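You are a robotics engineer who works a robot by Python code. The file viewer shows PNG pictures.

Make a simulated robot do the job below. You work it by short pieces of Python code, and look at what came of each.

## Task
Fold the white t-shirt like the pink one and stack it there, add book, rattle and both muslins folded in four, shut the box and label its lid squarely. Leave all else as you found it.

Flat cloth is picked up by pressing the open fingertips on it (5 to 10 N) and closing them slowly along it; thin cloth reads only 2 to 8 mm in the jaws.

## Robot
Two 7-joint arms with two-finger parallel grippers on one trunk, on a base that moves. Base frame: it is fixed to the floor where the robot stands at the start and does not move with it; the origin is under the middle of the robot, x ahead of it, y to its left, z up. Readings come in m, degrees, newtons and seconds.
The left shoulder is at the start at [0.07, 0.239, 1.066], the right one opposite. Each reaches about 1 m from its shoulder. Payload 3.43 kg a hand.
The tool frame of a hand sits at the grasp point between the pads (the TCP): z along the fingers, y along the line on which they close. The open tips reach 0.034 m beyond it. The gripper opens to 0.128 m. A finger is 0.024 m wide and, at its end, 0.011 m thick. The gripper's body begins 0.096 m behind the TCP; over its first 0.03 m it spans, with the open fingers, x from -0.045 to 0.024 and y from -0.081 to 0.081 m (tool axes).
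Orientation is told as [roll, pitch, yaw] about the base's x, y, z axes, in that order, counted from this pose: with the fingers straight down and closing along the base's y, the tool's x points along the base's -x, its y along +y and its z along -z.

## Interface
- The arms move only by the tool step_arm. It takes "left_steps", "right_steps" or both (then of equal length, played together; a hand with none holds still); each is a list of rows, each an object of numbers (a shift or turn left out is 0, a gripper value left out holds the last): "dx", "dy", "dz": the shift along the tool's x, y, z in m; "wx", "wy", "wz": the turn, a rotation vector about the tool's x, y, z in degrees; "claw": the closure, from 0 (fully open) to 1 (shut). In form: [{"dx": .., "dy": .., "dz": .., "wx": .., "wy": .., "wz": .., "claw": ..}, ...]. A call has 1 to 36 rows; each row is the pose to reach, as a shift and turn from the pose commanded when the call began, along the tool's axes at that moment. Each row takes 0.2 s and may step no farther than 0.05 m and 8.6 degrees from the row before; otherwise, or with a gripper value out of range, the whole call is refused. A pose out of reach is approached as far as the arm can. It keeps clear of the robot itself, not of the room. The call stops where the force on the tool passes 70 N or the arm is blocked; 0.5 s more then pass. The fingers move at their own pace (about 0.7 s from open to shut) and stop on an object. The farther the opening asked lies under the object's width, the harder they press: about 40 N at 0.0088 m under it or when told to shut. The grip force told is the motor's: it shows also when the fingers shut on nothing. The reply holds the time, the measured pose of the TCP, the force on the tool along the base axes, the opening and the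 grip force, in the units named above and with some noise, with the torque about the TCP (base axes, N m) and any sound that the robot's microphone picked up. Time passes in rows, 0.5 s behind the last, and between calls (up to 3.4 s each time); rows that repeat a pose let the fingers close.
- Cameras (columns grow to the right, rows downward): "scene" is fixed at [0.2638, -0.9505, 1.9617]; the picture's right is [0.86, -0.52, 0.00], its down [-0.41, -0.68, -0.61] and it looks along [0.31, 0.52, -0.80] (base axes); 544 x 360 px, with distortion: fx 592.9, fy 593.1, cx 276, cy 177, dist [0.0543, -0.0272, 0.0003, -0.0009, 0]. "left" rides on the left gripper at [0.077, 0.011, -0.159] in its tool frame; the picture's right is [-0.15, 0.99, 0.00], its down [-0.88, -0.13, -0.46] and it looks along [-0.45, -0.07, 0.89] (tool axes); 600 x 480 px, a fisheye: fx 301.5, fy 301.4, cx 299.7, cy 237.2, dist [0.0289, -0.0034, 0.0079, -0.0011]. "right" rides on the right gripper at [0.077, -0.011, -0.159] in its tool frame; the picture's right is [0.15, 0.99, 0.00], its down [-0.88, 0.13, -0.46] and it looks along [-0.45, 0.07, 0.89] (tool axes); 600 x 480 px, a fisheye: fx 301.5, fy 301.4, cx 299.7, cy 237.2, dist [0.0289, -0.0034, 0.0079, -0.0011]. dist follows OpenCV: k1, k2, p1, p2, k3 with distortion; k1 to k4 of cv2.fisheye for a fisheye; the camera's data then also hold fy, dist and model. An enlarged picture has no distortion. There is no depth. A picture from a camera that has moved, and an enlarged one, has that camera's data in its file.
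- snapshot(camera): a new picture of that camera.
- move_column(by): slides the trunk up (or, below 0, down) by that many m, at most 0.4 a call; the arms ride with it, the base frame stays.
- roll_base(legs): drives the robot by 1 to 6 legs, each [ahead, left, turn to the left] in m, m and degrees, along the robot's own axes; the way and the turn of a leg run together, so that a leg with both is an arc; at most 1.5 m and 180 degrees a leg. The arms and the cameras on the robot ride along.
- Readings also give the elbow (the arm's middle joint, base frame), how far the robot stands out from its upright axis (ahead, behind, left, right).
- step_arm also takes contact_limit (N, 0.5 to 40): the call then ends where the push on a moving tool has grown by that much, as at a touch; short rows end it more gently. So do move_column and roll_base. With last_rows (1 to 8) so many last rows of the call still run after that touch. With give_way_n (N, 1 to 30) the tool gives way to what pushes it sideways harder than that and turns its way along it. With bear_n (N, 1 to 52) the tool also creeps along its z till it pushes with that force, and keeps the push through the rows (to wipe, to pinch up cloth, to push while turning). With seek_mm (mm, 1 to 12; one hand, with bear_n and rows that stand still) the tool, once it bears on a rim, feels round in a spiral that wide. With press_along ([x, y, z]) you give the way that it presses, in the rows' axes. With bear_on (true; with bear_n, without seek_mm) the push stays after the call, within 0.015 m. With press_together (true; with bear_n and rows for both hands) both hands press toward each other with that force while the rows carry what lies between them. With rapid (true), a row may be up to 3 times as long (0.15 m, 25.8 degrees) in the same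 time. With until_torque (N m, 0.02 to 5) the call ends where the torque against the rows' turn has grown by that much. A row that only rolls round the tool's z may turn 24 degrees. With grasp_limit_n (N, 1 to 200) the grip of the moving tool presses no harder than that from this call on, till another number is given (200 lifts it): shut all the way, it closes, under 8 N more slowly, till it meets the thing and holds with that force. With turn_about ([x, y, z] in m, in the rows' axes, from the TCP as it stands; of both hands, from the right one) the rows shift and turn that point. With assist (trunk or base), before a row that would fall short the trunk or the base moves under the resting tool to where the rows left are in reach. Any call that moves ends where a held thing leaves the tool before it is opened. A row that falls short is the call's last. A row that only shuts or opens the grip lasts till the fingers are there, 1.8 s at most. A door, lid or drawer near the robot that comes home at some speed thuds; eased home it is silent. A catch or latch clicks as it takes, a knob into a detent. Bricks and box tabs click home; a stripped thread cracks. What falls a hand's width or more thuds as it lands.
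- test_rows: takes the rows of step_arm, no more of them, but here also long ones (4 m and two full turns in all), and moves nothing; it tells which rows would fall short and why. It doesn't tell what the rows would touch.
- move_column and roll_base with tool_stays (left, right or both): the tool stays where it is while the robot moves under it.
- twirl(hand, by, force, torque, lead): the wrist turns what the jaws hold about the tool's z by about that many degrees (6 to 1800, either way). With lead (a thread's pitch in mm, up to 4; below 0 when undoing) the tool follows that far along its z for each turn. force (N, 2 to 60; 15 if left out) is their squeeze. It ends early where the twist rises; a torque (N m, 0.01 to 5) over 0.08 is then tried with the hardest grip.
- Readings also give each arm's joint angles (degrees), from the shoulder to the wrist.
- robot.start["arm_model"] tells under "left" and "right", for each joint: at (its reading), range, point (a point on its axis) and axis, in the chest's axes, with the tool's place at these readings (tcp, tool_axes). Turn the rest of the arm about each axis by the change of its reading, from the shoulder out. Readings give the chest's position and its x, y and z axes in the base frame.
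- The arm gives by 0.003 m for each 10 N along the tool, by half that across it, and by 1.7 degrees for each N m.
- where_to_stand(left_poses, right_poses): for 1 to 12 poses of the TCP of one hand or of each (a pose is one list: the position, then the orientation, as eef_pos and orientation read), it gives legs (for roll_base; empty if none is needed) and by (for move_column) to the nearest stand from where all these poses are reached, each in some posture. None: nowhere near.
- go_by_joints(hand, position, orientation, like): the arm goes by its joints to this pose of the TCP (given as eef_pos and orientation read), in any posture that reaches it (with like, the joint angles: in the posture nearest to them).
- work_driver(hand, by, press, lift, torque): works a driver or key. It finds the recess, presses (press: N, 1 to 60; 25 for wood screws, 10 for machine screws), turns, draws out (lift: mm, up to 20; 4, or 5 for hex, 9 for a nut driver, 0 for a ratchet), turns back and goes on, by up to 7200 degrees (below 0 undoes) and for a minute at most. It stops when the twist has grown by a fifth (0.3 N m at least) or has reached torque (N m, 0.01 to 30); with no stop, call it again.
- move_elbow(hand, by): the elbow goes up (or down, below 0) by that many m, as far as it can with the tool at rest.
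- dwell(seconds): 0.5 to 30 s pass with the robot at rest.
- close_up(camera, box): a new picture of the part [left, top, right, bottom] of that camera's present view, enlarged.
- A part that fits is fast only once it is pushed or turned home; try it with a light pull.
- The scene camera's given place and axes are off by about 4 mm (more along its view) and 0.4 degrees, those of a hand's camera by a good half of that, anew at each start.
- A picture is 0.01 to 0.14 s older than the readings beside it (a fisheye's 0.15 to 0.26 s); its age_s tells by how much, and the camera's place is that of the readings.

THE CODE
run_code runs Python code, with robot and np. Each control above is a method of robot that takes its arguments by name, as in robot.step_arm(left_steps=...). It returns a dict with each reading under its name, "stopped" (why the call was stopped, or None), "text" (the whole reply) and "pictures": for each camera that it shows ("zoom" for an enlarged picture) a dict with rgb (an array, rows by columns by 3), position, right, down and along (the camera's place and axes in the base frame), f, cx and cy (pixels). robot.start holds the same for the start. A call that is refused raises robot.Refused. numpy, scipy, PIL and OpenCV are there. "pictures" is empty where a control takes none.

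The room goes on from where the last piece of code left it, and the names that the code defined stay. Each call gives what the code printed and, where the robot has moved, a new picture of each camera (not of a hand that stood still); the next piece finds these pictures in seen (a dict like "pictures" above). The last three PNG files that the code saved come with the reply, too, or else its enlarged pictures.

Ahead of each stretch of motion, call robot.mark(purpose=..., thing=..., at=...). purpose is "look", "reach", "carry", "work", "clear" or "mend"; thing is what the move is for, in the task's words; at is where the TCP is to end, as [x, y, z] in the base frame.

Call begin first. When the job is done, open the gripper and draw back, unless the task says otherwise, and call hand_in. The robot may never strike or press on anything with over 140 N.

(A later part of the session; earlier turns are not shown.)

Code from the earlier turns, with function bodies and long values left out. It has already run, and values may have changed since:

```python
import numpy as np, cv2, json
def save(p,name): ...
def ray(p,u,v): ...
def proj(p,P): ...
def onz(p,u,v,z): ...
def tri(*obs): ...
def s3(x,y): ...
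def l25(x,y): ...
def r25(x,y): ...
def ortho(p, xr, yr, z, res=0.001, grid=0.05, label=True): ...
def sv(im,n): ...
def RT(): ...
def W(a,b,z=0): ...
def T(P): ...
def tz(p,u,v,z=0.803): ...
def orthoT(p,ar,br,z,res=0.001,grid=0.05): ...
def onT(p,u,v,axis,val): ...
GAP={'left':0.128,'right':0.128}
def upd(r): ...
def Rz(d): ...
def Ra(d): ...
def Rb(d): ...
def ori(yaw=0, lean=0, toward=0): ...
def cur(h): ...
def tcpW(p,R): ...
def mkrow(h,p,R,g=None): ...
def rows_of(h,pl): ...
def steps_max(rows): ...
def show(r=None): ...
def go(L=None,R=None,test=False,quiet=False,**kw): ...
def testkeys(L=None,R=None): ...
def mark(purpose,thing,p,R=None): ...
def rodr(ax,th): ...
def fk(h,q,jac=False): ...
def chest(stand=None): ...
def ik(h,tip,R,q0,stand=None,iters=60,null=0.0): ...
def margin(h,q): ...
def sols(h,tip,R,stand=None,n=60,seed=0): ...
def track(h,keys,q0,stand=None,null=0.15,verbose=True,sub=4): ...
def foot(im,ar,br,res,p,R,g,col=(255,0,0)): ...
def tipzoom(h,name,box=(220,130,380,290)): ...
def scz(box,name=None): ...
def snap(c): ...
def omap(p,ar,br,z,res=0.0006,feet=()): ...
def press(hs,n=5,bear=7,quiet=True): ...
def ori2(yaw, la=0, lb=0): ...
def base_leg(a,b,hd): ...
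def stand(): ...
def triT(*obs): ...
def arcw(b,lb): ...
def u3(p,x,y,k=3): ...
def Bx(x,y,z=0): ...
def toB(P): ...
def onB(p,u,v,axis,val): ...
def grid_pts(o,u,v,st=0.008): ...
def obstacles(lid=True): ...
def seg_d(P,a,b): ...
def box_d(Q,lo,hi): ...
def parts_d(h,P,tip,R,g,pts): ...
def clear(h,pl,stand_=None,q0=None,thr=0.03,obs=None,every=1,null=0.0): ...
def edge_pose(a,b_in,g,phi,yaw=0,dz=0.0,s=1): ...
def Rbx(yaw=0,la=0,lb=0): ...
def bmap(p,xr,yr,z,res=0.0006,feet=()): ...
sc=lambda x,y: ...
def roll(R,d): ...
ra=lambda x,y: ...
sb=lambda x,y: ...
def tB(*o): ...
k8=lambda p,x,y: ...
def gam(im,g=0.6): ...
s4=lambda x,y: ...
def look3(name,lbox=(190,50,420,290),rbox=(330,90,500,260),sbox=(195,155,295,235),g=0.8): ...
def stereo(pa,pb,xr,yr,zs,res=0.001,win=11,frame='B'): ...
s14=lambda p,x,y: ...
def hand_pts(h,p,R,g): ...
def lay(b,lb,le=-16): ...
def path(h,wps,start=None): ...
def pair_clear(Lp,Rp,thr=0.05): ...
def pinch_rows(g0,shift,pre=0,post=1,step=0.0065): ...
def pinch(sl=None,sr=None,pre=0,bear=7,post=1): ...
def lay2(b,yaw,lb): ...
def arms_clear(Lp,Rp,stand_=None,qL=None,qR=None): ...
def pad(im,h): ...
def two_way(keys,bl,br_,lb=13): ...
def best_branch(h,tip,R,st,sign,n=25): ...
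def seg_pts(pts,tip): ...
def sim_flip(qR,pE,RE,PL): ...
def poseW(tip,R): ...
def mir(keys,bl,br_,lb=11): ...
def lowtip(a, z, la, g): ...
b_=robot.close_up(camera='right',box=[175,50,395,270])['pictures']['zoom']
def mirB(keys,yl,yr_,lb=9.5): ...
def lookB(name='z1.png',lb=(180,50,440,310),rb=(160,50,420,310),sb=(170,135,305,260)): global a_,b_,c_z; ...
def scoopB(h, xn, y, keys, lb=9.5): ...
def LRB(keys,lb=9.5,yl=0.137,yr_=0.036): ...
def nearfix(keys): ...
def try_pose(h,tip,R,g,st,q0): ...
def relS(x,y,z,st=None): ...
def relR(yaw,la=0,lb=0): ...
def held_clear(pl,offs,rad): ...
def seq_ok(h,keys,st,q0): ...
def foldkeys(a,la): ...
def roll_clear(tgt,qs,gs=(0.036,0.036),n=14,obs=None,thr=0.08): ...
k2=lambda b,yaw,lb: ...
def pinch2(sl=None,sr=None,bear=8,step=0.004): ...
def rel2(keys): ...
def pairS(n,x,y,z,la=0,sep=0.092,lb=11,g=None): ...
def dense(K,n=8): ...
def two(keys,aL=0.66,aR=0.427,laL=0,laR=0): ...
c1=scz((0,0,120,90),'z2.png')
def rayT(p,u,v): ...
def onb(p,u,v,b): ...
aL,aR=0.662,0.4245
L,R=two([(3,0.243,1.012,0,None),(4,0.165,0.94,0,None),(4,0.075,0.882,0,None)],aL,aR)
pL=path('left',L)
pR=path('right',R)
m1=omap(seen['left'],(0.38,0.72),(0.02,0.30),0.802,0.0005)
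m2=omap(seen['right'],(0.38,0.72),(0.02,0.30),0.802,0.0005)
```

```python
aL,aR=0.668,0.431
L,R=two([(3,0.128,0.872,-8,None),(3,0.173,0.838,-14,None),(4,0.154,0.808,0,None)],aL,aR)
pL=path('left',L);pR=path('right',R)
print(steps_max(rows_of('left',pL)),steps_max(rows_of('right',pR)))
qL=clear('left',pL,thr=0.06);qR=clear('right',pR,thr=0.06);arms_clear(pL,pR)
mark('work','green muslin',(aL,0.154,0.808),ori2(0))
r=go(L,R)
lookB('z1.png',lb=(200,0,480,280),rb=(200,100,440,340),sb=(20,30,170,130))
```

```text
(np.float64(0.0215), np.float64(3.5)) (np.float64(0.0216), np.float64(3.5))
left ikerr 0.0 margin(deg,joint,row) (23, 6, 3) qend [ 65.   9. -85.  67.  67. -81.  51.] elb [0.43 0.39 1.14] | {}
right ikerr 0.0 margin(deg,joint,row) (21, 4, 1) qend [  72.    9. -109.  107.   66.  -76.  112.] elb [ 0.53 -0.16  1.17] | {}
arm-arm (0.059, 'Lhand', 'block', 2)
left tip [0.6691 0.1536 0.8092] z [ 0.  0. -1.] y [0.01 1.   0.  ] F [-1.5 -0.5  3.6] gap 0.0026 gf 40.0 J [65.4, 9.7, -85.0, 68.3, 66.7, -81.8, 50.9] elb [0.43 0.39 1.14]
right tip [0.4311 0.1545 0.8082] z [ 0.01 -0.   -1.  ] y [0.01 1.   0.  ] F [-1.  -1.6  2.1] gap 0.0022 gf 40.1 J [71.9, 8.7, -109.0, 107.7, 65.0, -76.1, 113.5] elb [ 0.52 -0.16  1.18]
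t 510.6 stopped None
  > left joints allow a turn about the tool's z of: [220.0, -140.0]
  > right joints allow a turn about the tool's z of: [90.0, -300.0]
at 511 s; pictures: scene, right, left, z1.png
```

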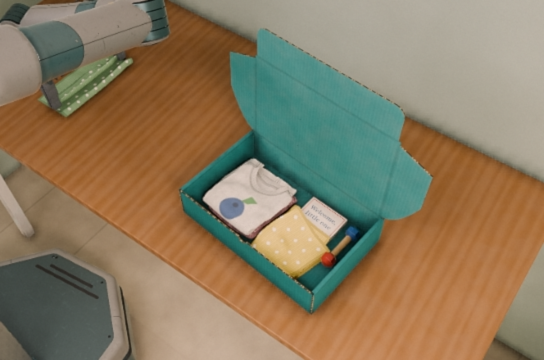

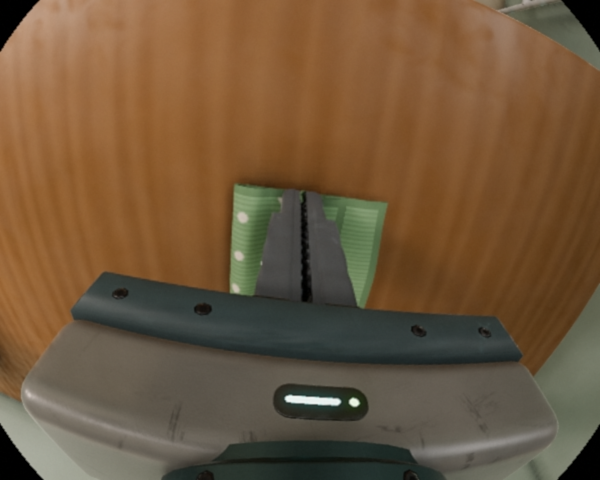

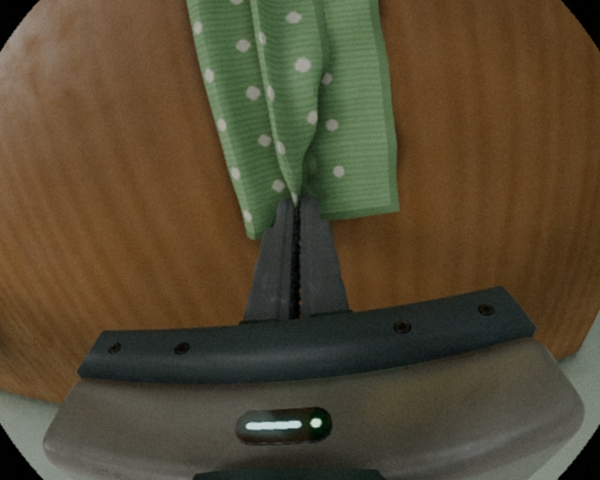

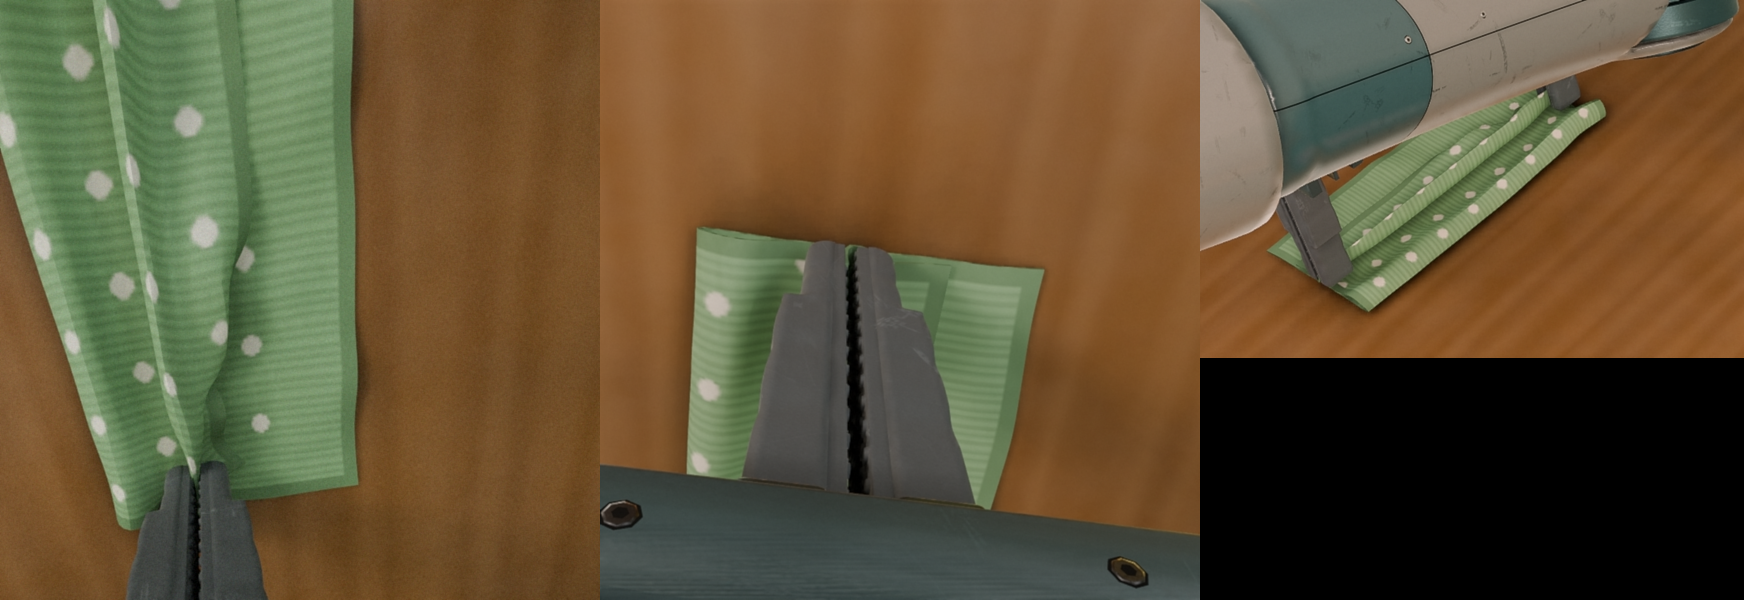

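```python
z1=robot.close_up(camera='left',box=[255,130,365,240])['pictures']['zoom']
c1=scz((100,40,150,80))
sv(np.hstack([gam(z1['rgb']) if False else z1['rgb'],pad(c1['rgb'],600)]),'z1.png')
m1=omap(seen['left'],(0.50,0.72),(0.06,0.26),0.806,0.0003); m2=omap(seen['right'],(0.38,0.60),(0.06,0.26),0.806,0.0003)
sv(np.hstack([m1,m2]),'m.png')
```

```text
at 511 s; pictures: z1.png, m.png
```

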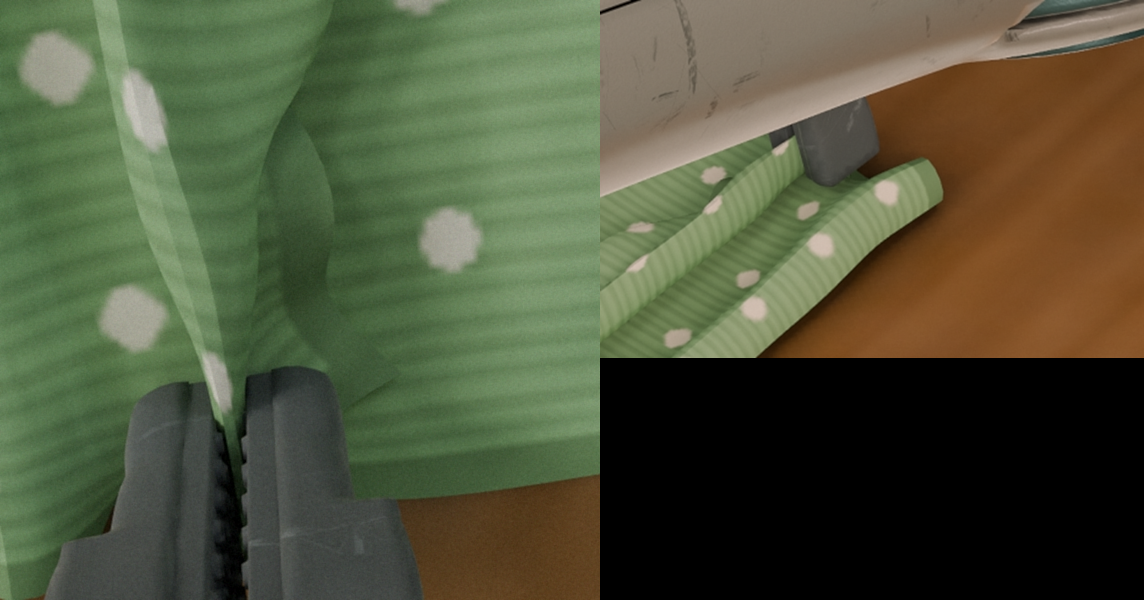

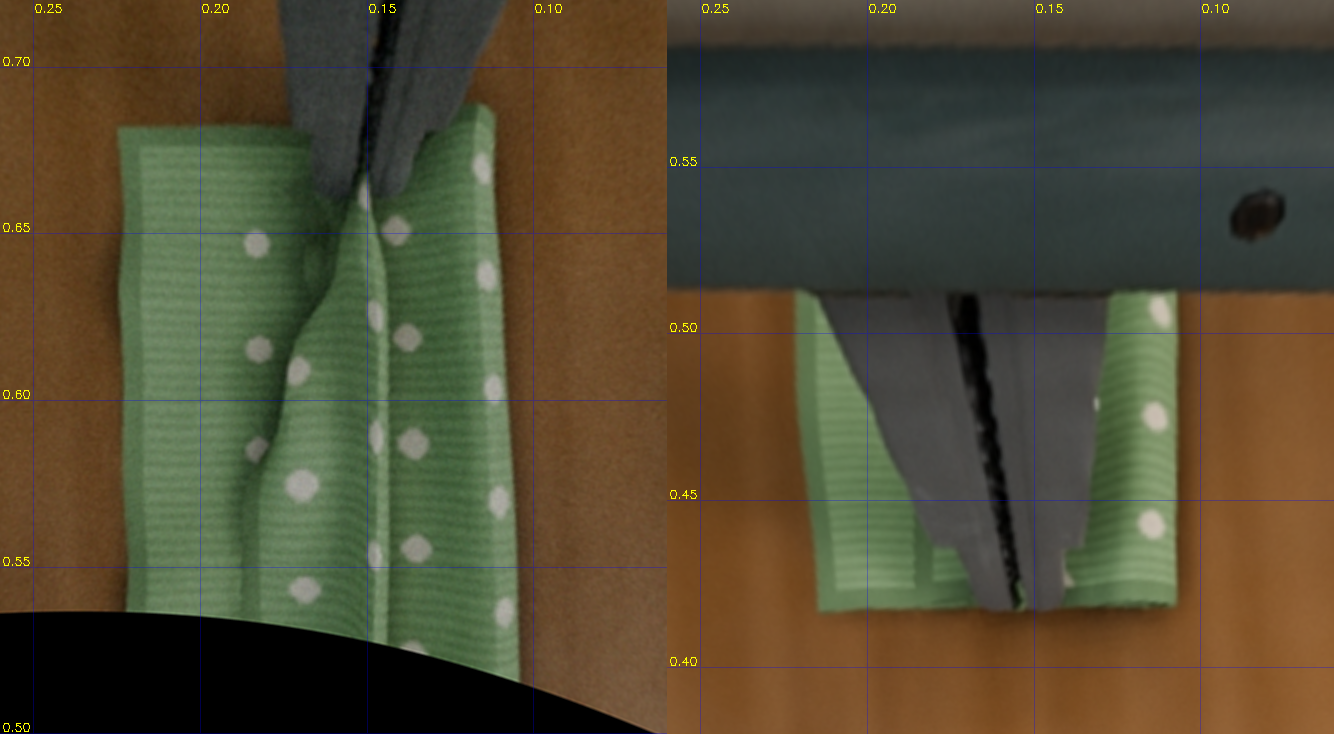

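```python
def openrows(g0,g1,shift,n):
    return [{'dy':round(shift*k/n,5),'claw':round(1-(g0+(g1-g0)*k/n)/0.128,5)} for k in range(1,n+1)]
mark('work','green muslin',(aL,0.176,0.804),ori2(0))
press(['left','right'],n=2,bear=5,quiet=False)
lr=openrows(0.004,0.056,0.022,7); rr=openrows(0.004,0.046,0.0095,7)
r=upd(robot.step_arm(left_steps=lr,right_steps=rr,bear_n=5)); show(r)
GAP['left']=0.056;GAP['right']=0.046
lookB('z1.png',lb=(200,0,480,280),rb=(200,100,440,340),sb=(20,30,170,130))
```

```text
left tip [0.6685 0.1536 0.8091] z [ 0.  0. -1.] y [0.01 1.   0.  ] F [-0.9 -0.9  3.6] gap 0.0026 gf 39.8 J [65.3, 9.8, -85.0, 68.4, 66.7, -81.8, 51.0] elb [0.43 0.39 1.14]
right tip [0.431  0.1541 0.8074] z [ 0.01  0.   -1.  ] y [0. 1. 0.] F [-0.3 -0.9  1.7] gap 0.0022 gf 40.5 J [71.8, 8.8, -109.0, 107.7, 64.9, -76.0, 113.4] elb [ 0.52 -0.16  1.18]
t 511.3 stopped None
  > left joints allow a turn about the tool's z of: [220.0, -140.0]
  > right joints allow a turn about the tool's z of: [90.0, -300.0]
left tip [0.6683 0.1762 0.8074] z [-0.  0. -1.] y [ 0.01  1.   -0.  ] F [-0.6 -0.5  0.5] gap 0.0559 gf 0.0 J [65.1, 12.2, -84.5, 69.5, 66.9, -81.6, 49.5] elb [0.43 0.41 1.14]
right tip [0.4309 0.1636 0.8029] z [ 0. -0. -1.] y [ 0.  1. -0.] F [-1.1 -2.7  5.7] gap 0.0462 gf 0.1 J [71.3, 7.5, -108.8, 105.7, 65.3, -76.0, 112.5] elb [ 0.52 -0.15  1.17]
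t 513.3 stopped None
  > left joints allow a turn about the tool's z of: [220.0, -140.0]
  > right joints allow a turn about the tool's z of: [90.0, -300.0]
at 513 s; pictures: scene, right, left, z1.png
```

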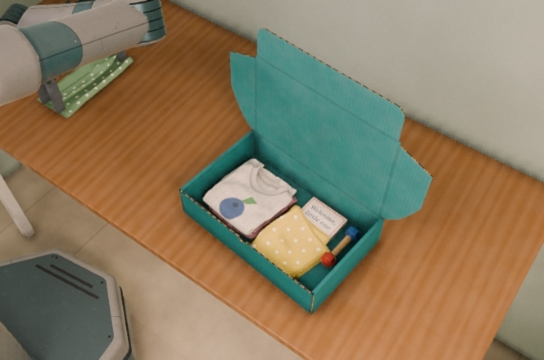

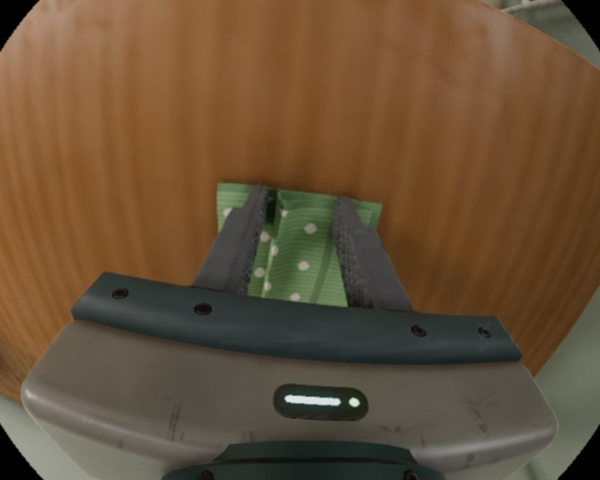

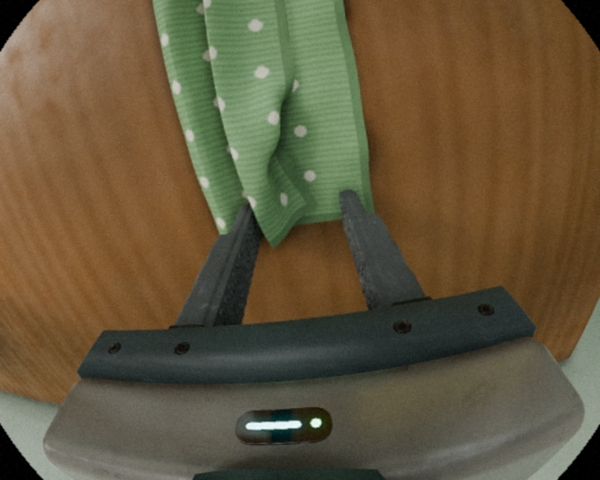

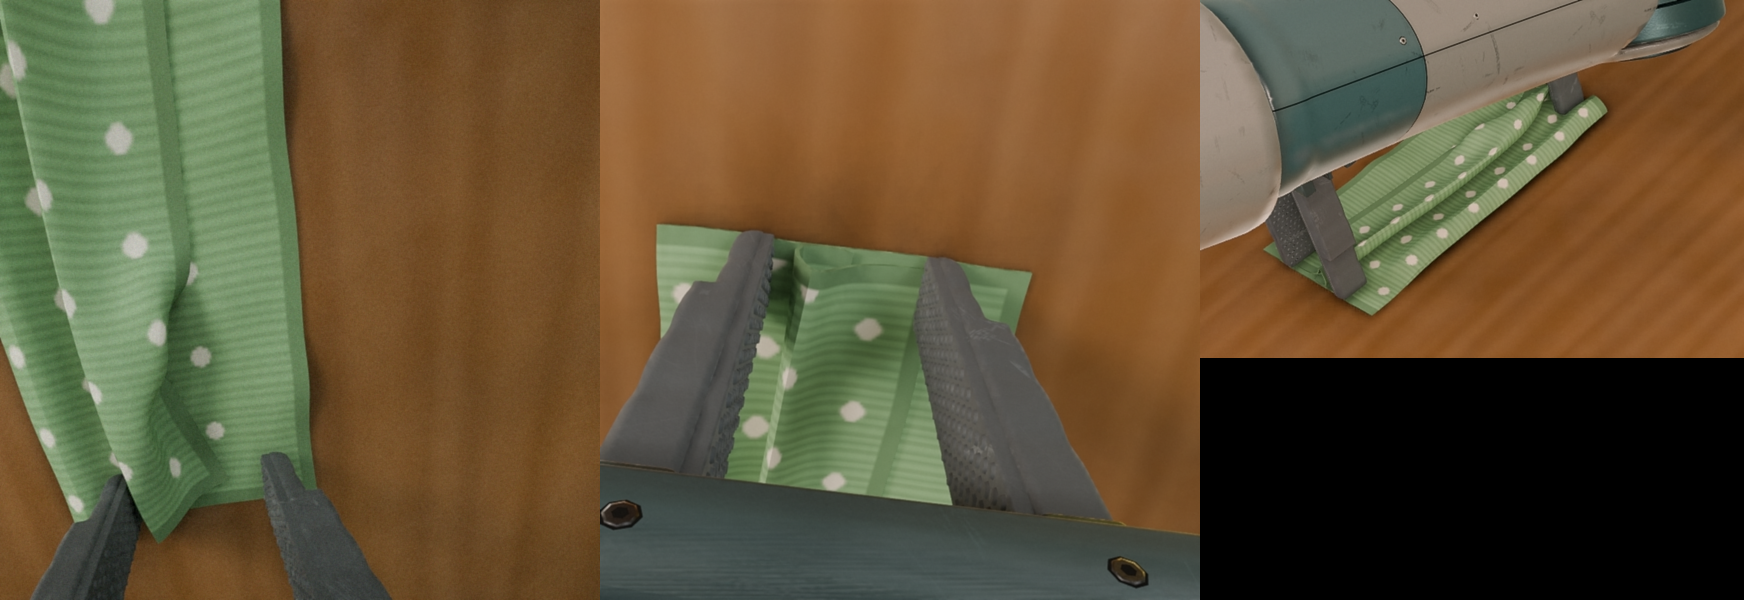

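```python
m1=omap(seen['left'],(0.50,0.72),(0.06,0.26),0.805,0.0003); m2=omap(seen['right'],(0.38,0.60),(0.06,0.26),0.805,0.0003)
sv(np.hstack([m1,m2]),'m.png')
z1=robot.close_up(camera='left',box=[215,130,335,250])['pictures']['zoom']
c1=scz((85,45,145,90)); c2=scz((35,80,95,125))
sv(np.hstack([z1['rgb'],pad(c1['rgb'],600),pad(c2['rgb'],600)]),'z1.png')
```

```text
at 513 s; pictures: m.png, z1.png
```

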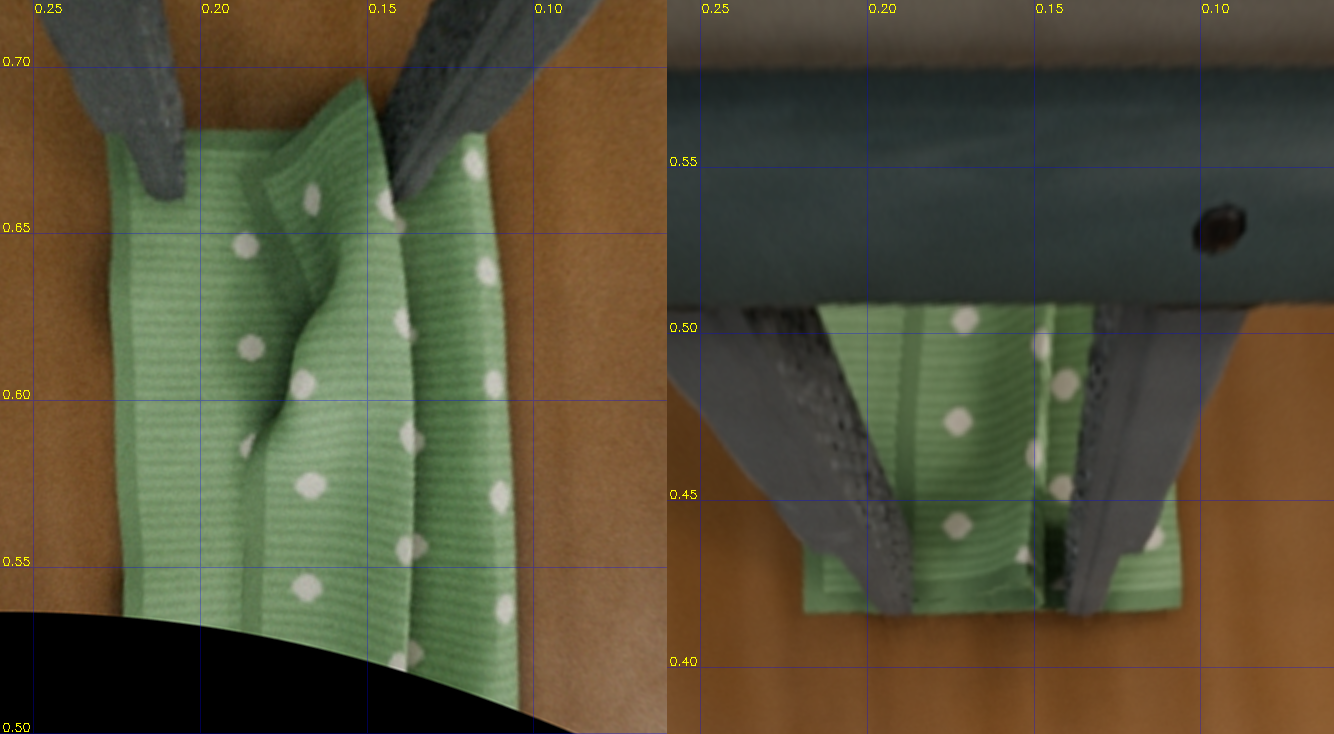

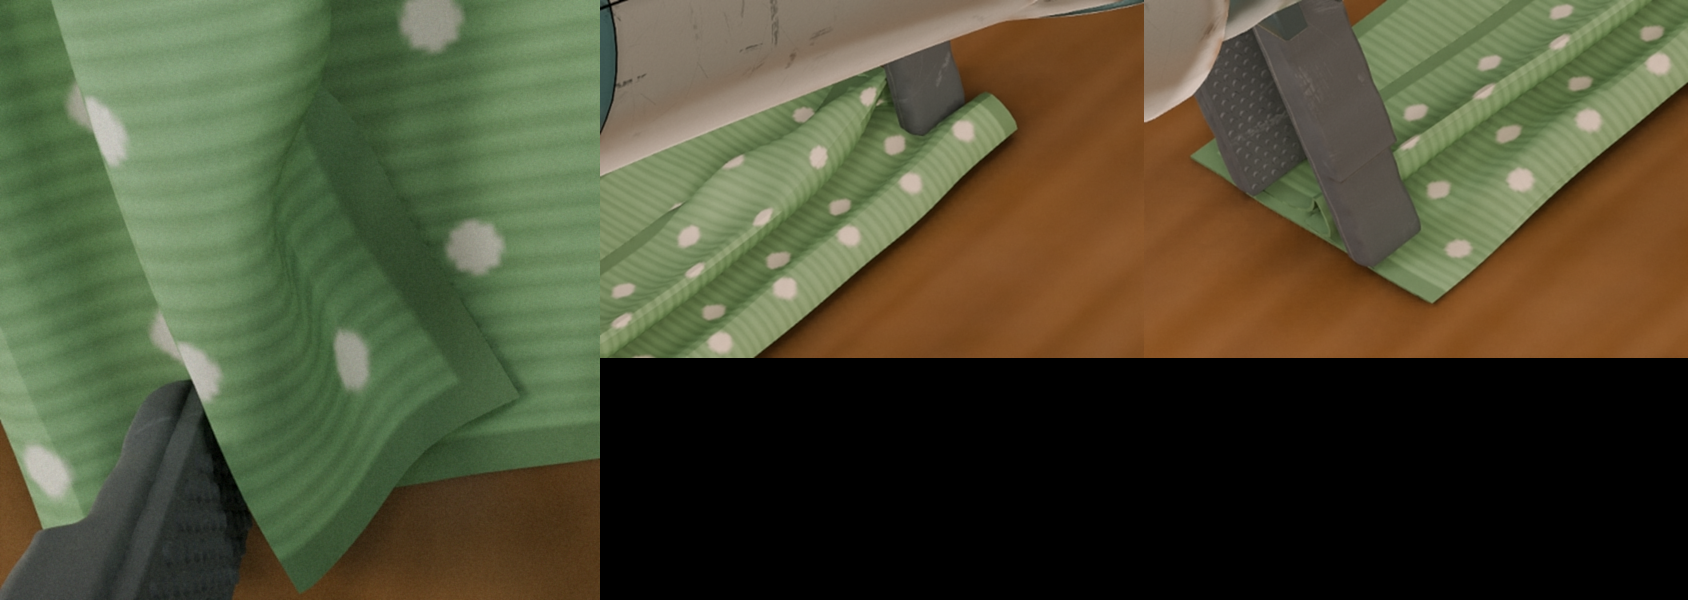

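```python
mark('mend','green muslin',(0.662,0.154,0.803),ori2(0))
L=[(2,(0.666,0.170,0.826),ori2(0),0.052),(2,(0.662,0.154,0.826),None,0.028),(3,(0.662,0.154,0.803),None,None)]
R=[(2,(0.432,0.162,0.813),ori2(0),0.044),(2,(0.433,0.155,0.815),None,0.030),(3,(0.433,0.155,0.803),None,None)]
go(L,R)
press(['left','right'],n=5,bear=6,quiet=False)
lookB('z1.png',lb=(200,60,420,280),rb=(200,100,420,320),sb=(20,30,170,130))
```

```text
left tip [0.662  0.1537 0.8045] z [ 0.  0. -1.] y [-0.  1.  0.] F [-0.9  0.4  3.6] gap 0.0278 gf 0.2 J [64.3, 10.2, -84.3, 69.7, 65.5, -82.2, 52.0] elb [0.43 0.39 1.14]
right tip [0.4332 0.1552 0.8034] z [ 0.  0. -1.] y [0. 1. 0.] F [-0.  -1.4  4.8] gap 0.0303 gf 0.1 J [71.2, 8.8, -108.6, 106.5, 65.1, -76.0, 112.0] elb [ 0.52 -0.16  1.17]
t 515.1 stopped None
  > left joints allow a turn about the tool's z of: [220.0, -140.0]
  > right joints allow a turn about the tool's z of: [90.0, -300.0]
left tip [0.6618 0.1537 0.8038] z [ 0.  0. -1.] y [-0.  1.  0.] F [-1.3  0.5  5.3] gap 0.0278 gf 0.1 J [64.2, 10.2, -84.3, 69.7, 65.3, -82.1, 52.1] elb [0.43 0.39 1.14]
right tip [0.4332 0.1553 0.8033] z [ 0.  0. -1.] y [0. 1. 0.] F [-0.3 -1.8  5.6] gap 0.0303 gf 0.1 J [71.2, 8.8, -108.6, 106.5, 65.1, -75.9, 111.9] elb [ 0.52 -0.16  1.17]
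t 516.3 stopped None
  > left joints allow a turn about the tool's z of: [220.0, -140.0]
  > right joints allow a turn about the tool's z of: [90.0, -300.0]
at 516 s; pictures: scene, right, left, z1.png
```

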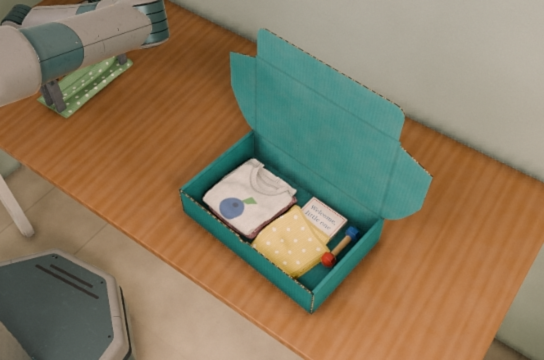

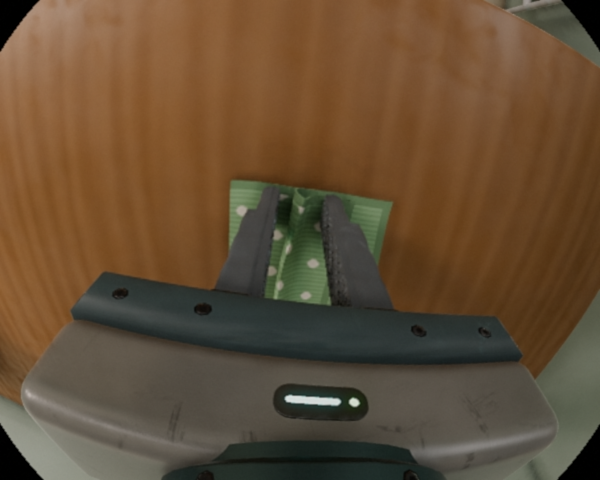

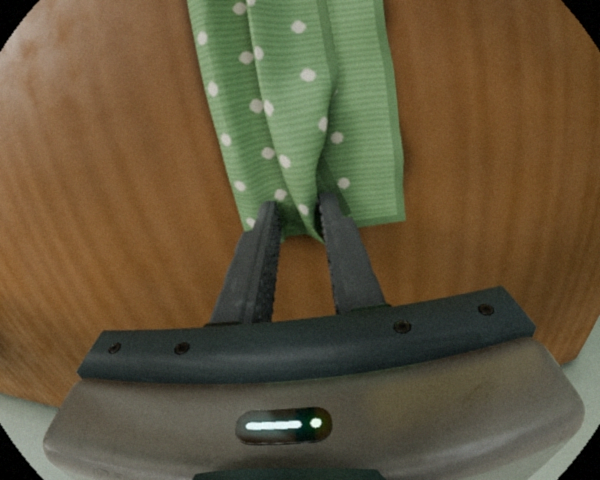

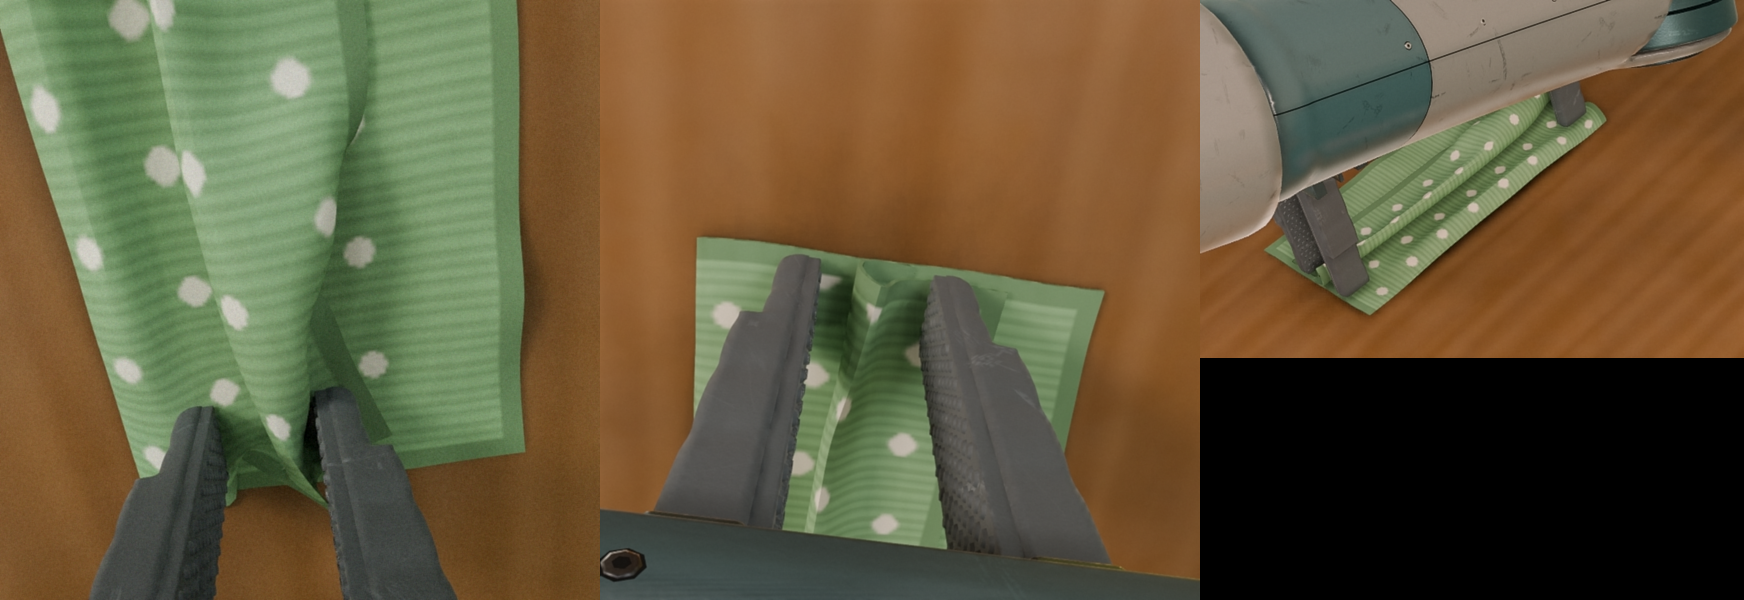

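```python
mark('mend','green muslin',(0.662,0.172,0.803),ori2(0))
lr=openrows(0.028,0.066,0.019,9); rr=openrows(0.030,0.060,0.015,9)
r=upd(robot.step_arm(left_steps=lr,right_steps=rr,bear_n=6)); show(r)
GAP['left']=0.066;GAP['right']=0.060
lookB('z1.png',lb=(200,40,440,280),rb=(200,100,420,320),sb=(20,30,170,130))
```

```text
left tip [0.6618 0.1715 0.8034] z [ 0. -0. -1.] y [ 0.  1. -0.] F [-0.7 -1.7  5.1] gap 0.0662 gf 0.0 J [64.0, 12.3, -83.8, 70.7, 65.7, -81.8, 50.6] elb [0.42 0.41 1.14]
right tip [0.4334 0.1697 0.803 ] z [-0. -0. -1.] y [ 0.  1. -0.] F [-0.4 -2.1  5.4] gap 0.0599 gf 0.0 J [70.9, 7.0, -108.1, 104.4, 65.6, -76.3, 111.6] elb [ 0.52 -0.14  1.17]
t 518.6 stopped None
  > left joints allow a turn about the tool's z of: [220.0, -140.0]
  > right joints allow a turn about the tool's z of: [90.0, -290.0]
at 519 s; pictures: scene, right, left, z1.png
```

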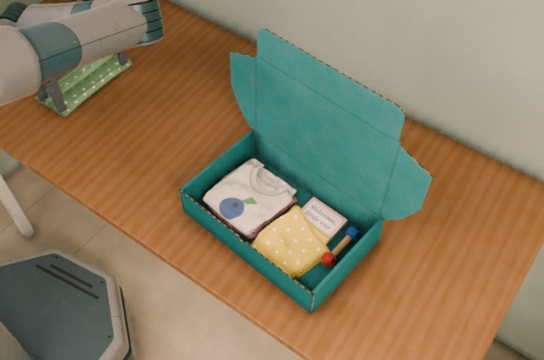

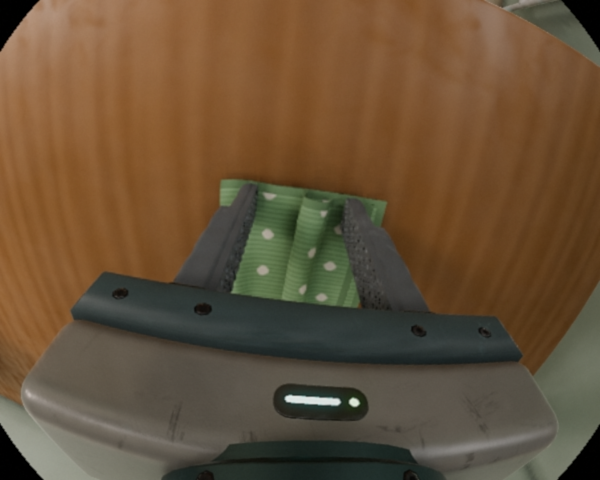

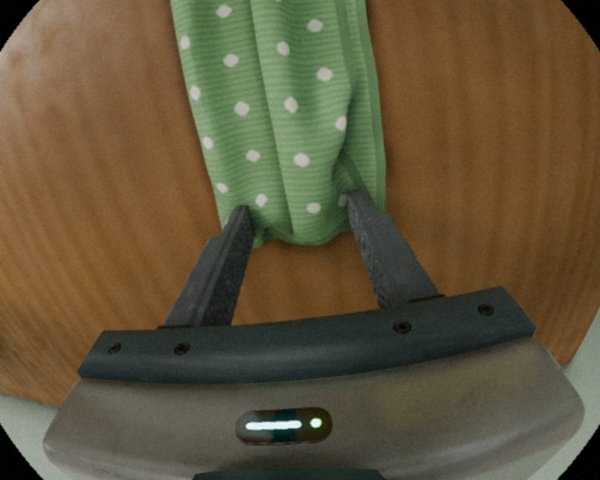

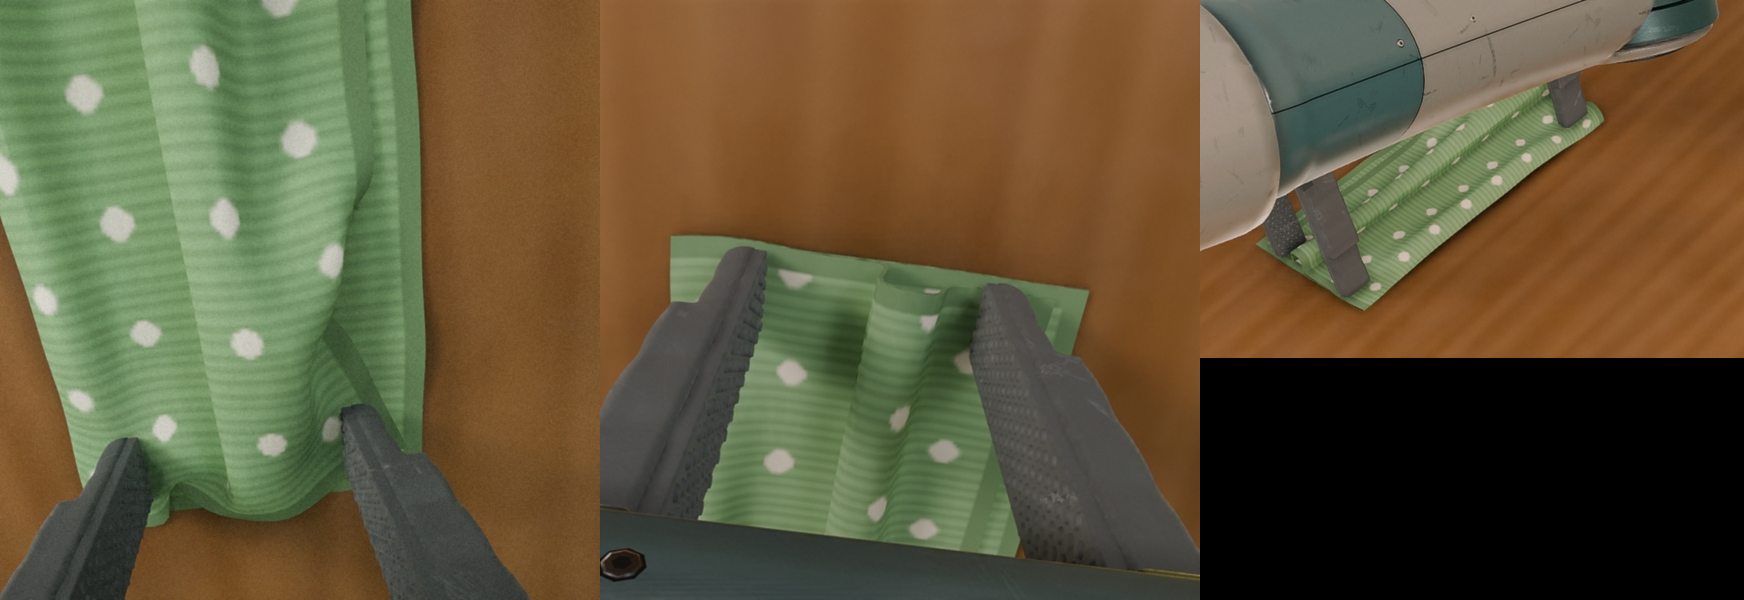

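```python
m1=omap(seen['left'],(0.50,0.72),(0.06,0.26),0.804,0.0003); m2=omap(seen['right'],(0.38,0.60),(0.06,0.26),0.804,0.0003)
sv(np.hstack([m1,m2]),'m.png')
c1=scz((85,45,145,90)); c2=scz((30,80,90,125))
sv(np.hstack([c1['rgb'],c2['rgb']]),'z1.png')
```

```text
at 519 s; pictures: m.png, z1.png
```

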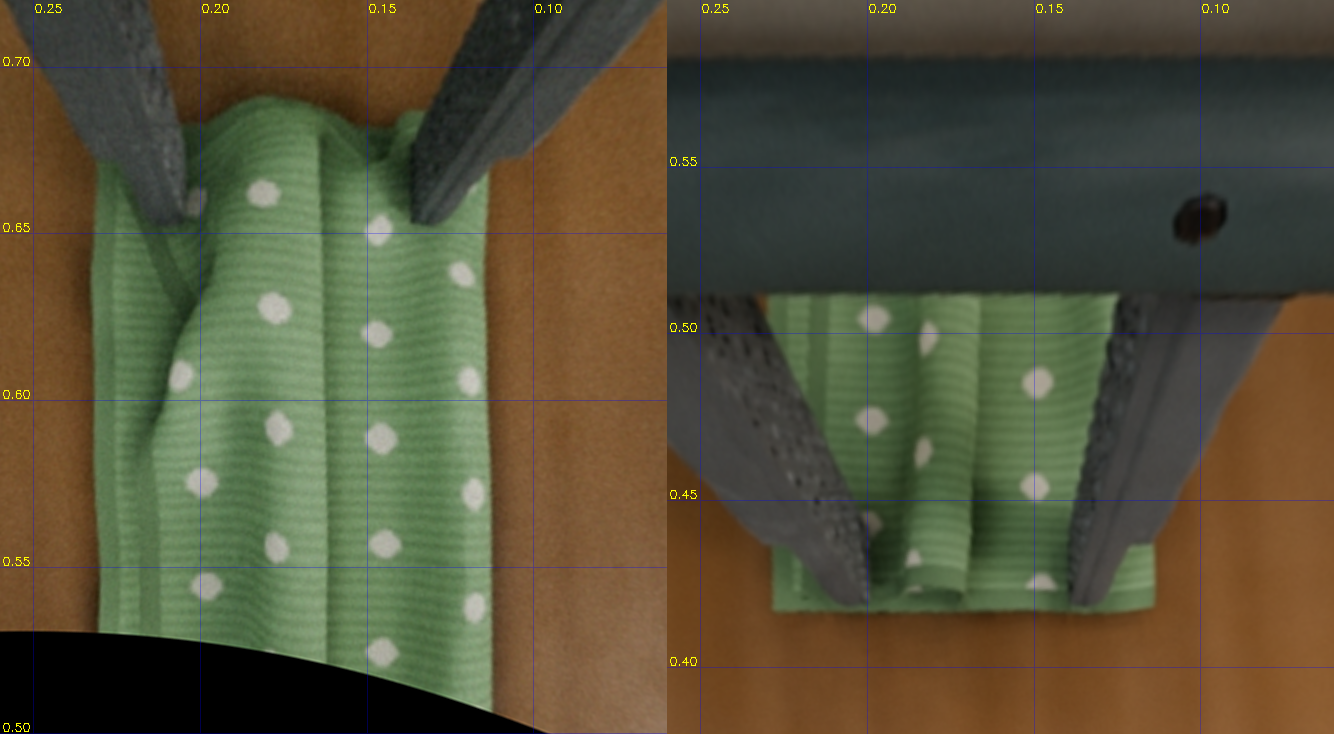

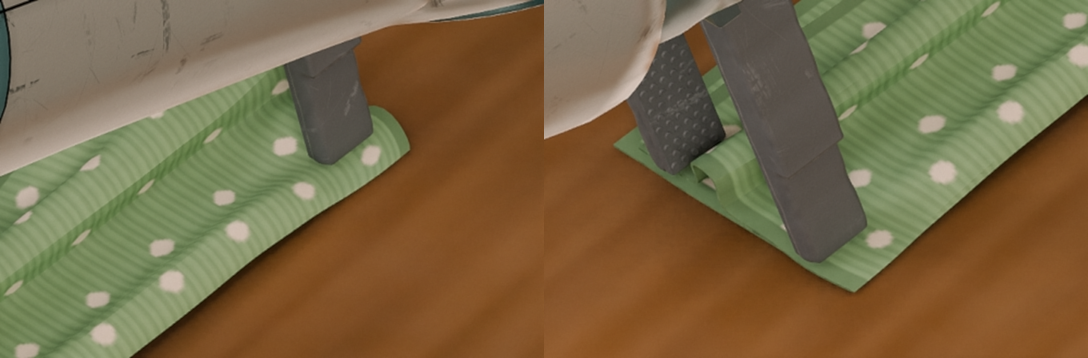

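```python
pl0,_=cur('left');pr0,_=cur('right')
mark('mend','green muslin',(0.667,0.166,0.803),ori2(0))
L=[(6,pl0+np.array([0.0055,-0.006,0]),ori2(-8),0.084)]
R=[(6,pr0+np.array([0,-0.003,0]),ori2(0),0.086)]
r=go(L,R,bear_n=6)
m1=omap(snap('left'),(0.50,0.72),(0.06,0.26),0.804,0.0003); m2=omap(snap('right'),(0.38,0.60),(0.06,0.26),0.804,0.0003)
sv(np.hstack([m1,m2]),'m.png')
c1=scz((85,45,145,90)); c2=scz((30,80,90,125))
sv(np.hstack([c1['rgb'],c2['rgb']]),'z1.png')
```

```text
left tip [0.6673 0.1684 0.8034] z [-0.  0. -1.] y [0.13 0.99 0.  ] F [-1.1  0.7  5.7] gap 0.0836 gf 0.1 J [64.6, 11.0, -84.4, 68.4, 66.4, -81.7, 42.4] elb [0.43 0.4  1.14]
right tip [0.4335 0.1691 0.8029] z [ 0.  0. -1.] y [-0.  1.  0.] F [0.3 1.  6.8] gap 0.0862 gf 0.0 J [70.8, 7.4, -108.1, 104.9, 65.1, -76.1, 111.8] elb [ 0.52 -0.14  1.17]
t 520.4 stopped None
  > left joints allow a turn about the tool's z of: [210.0, -150.0]
  > right joints allow a turn about the tool's z of: [90.0, -290.0]
at 520 s; pictures: scene, right, left, m.png, z1.png
```

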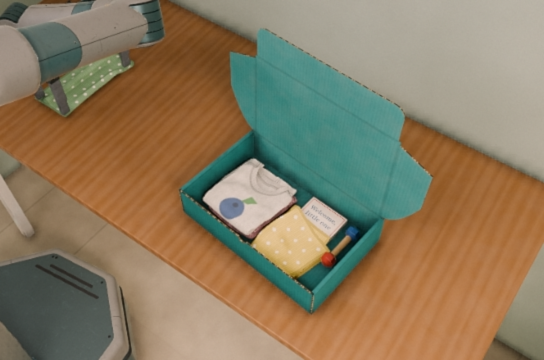

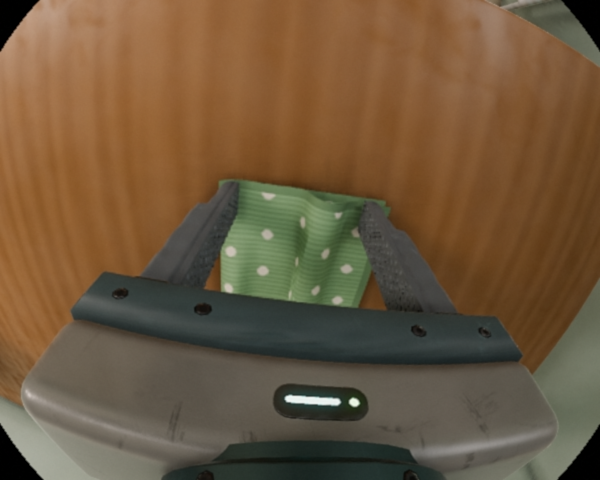

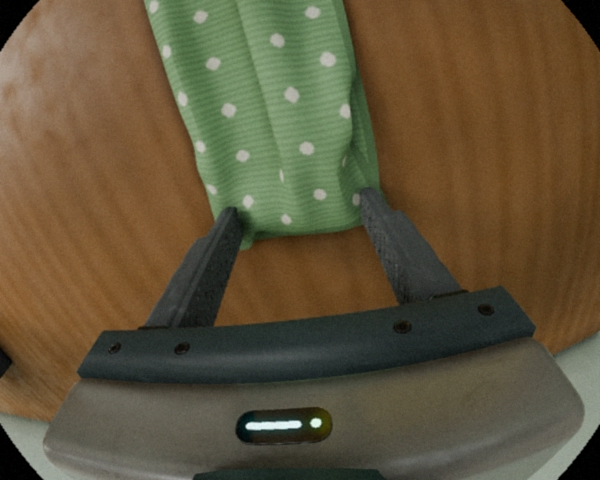

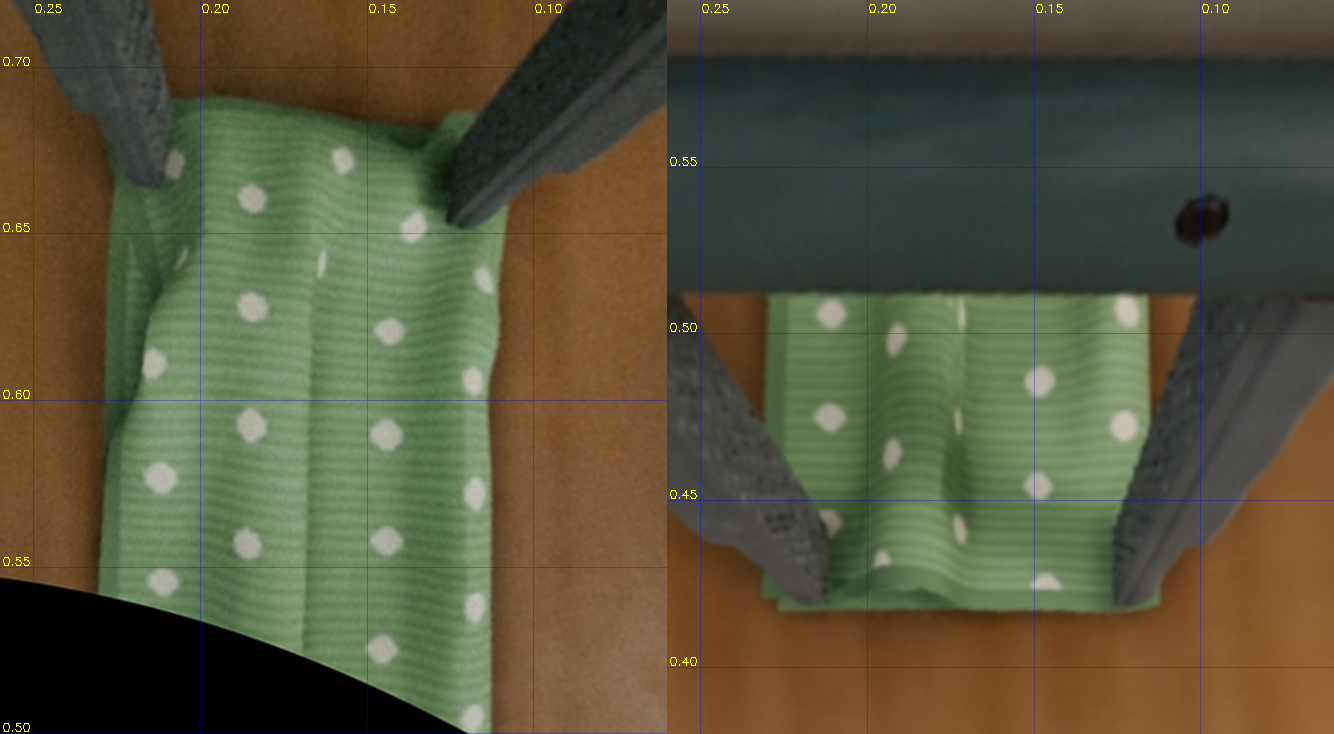

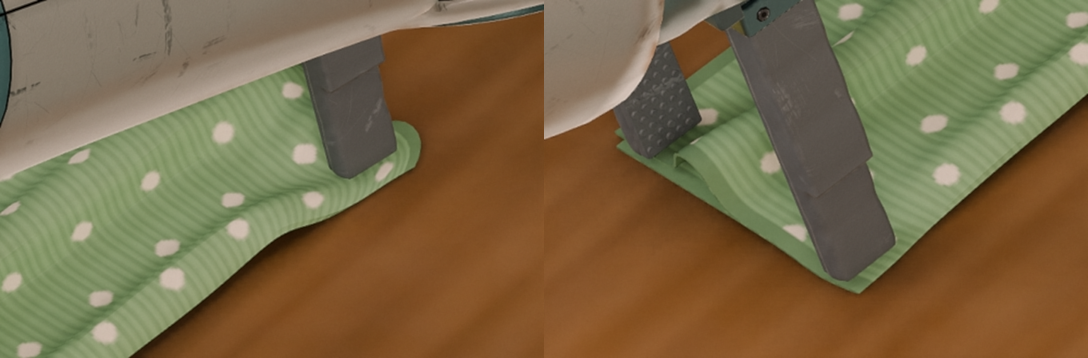

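```python
ac,bc,sep=0.551,0.171,0.085
L=[(2,(0.667,0.170,0.826),ori2(-10,0,1),0.083),(6,(0.625,0.240,0.86),ori2(-55,0,9),0.076),(5,(ac,bc+sep/2,0.84),ori2(-90,0,11),0.07)]
R=[(2,(0.4335,0.168,0.826),ori2(2,0,-1),0.085),(6,(0.475,0.10,0.86),ori2(50,0,-9),0.076),(5,(ac,bc-sep/2,0.84),ori2(90,0,-11),0.07)]
pL=path('left',L);pR=path('right',R)
print(steps_max(rows_of('left',pL)),steps_max(rows_of('right',pR)))
qL=clear('left',pL,thr=0.06);qR=clear('right',pR,thr=0.06);arms_clear(pL,pR)
go(L,R,test=True)
```

```text
(np.float64(0.0202), np.float64(7.61)) (np.float64(0.0206), np.float64(8.1))
left ikerr 0.0 margin(deg,joint,row) (32, 6, 2) qend [ 65.  32. -88. 101.  72. -73. -29.] elb [0.37 0.54 1.16] | {}
right ikerr 0.0 margin(deg,joint,row) (27, 4, 7) qend [  84.   18. -117.  101.   77.  -52.    5.] elb [ 0.54 -0.22  1.26] | {}
arm-arm (0.006, 'Lhand', 'block', 13)
{'left_steps': (13, (np.float64(0.0202), np.float64(7.61))), 'right_steps': (13, (np.float64(0.0206), np.float64(8.1)))}
every row is in reach
at 520 s; pictures: scene
```

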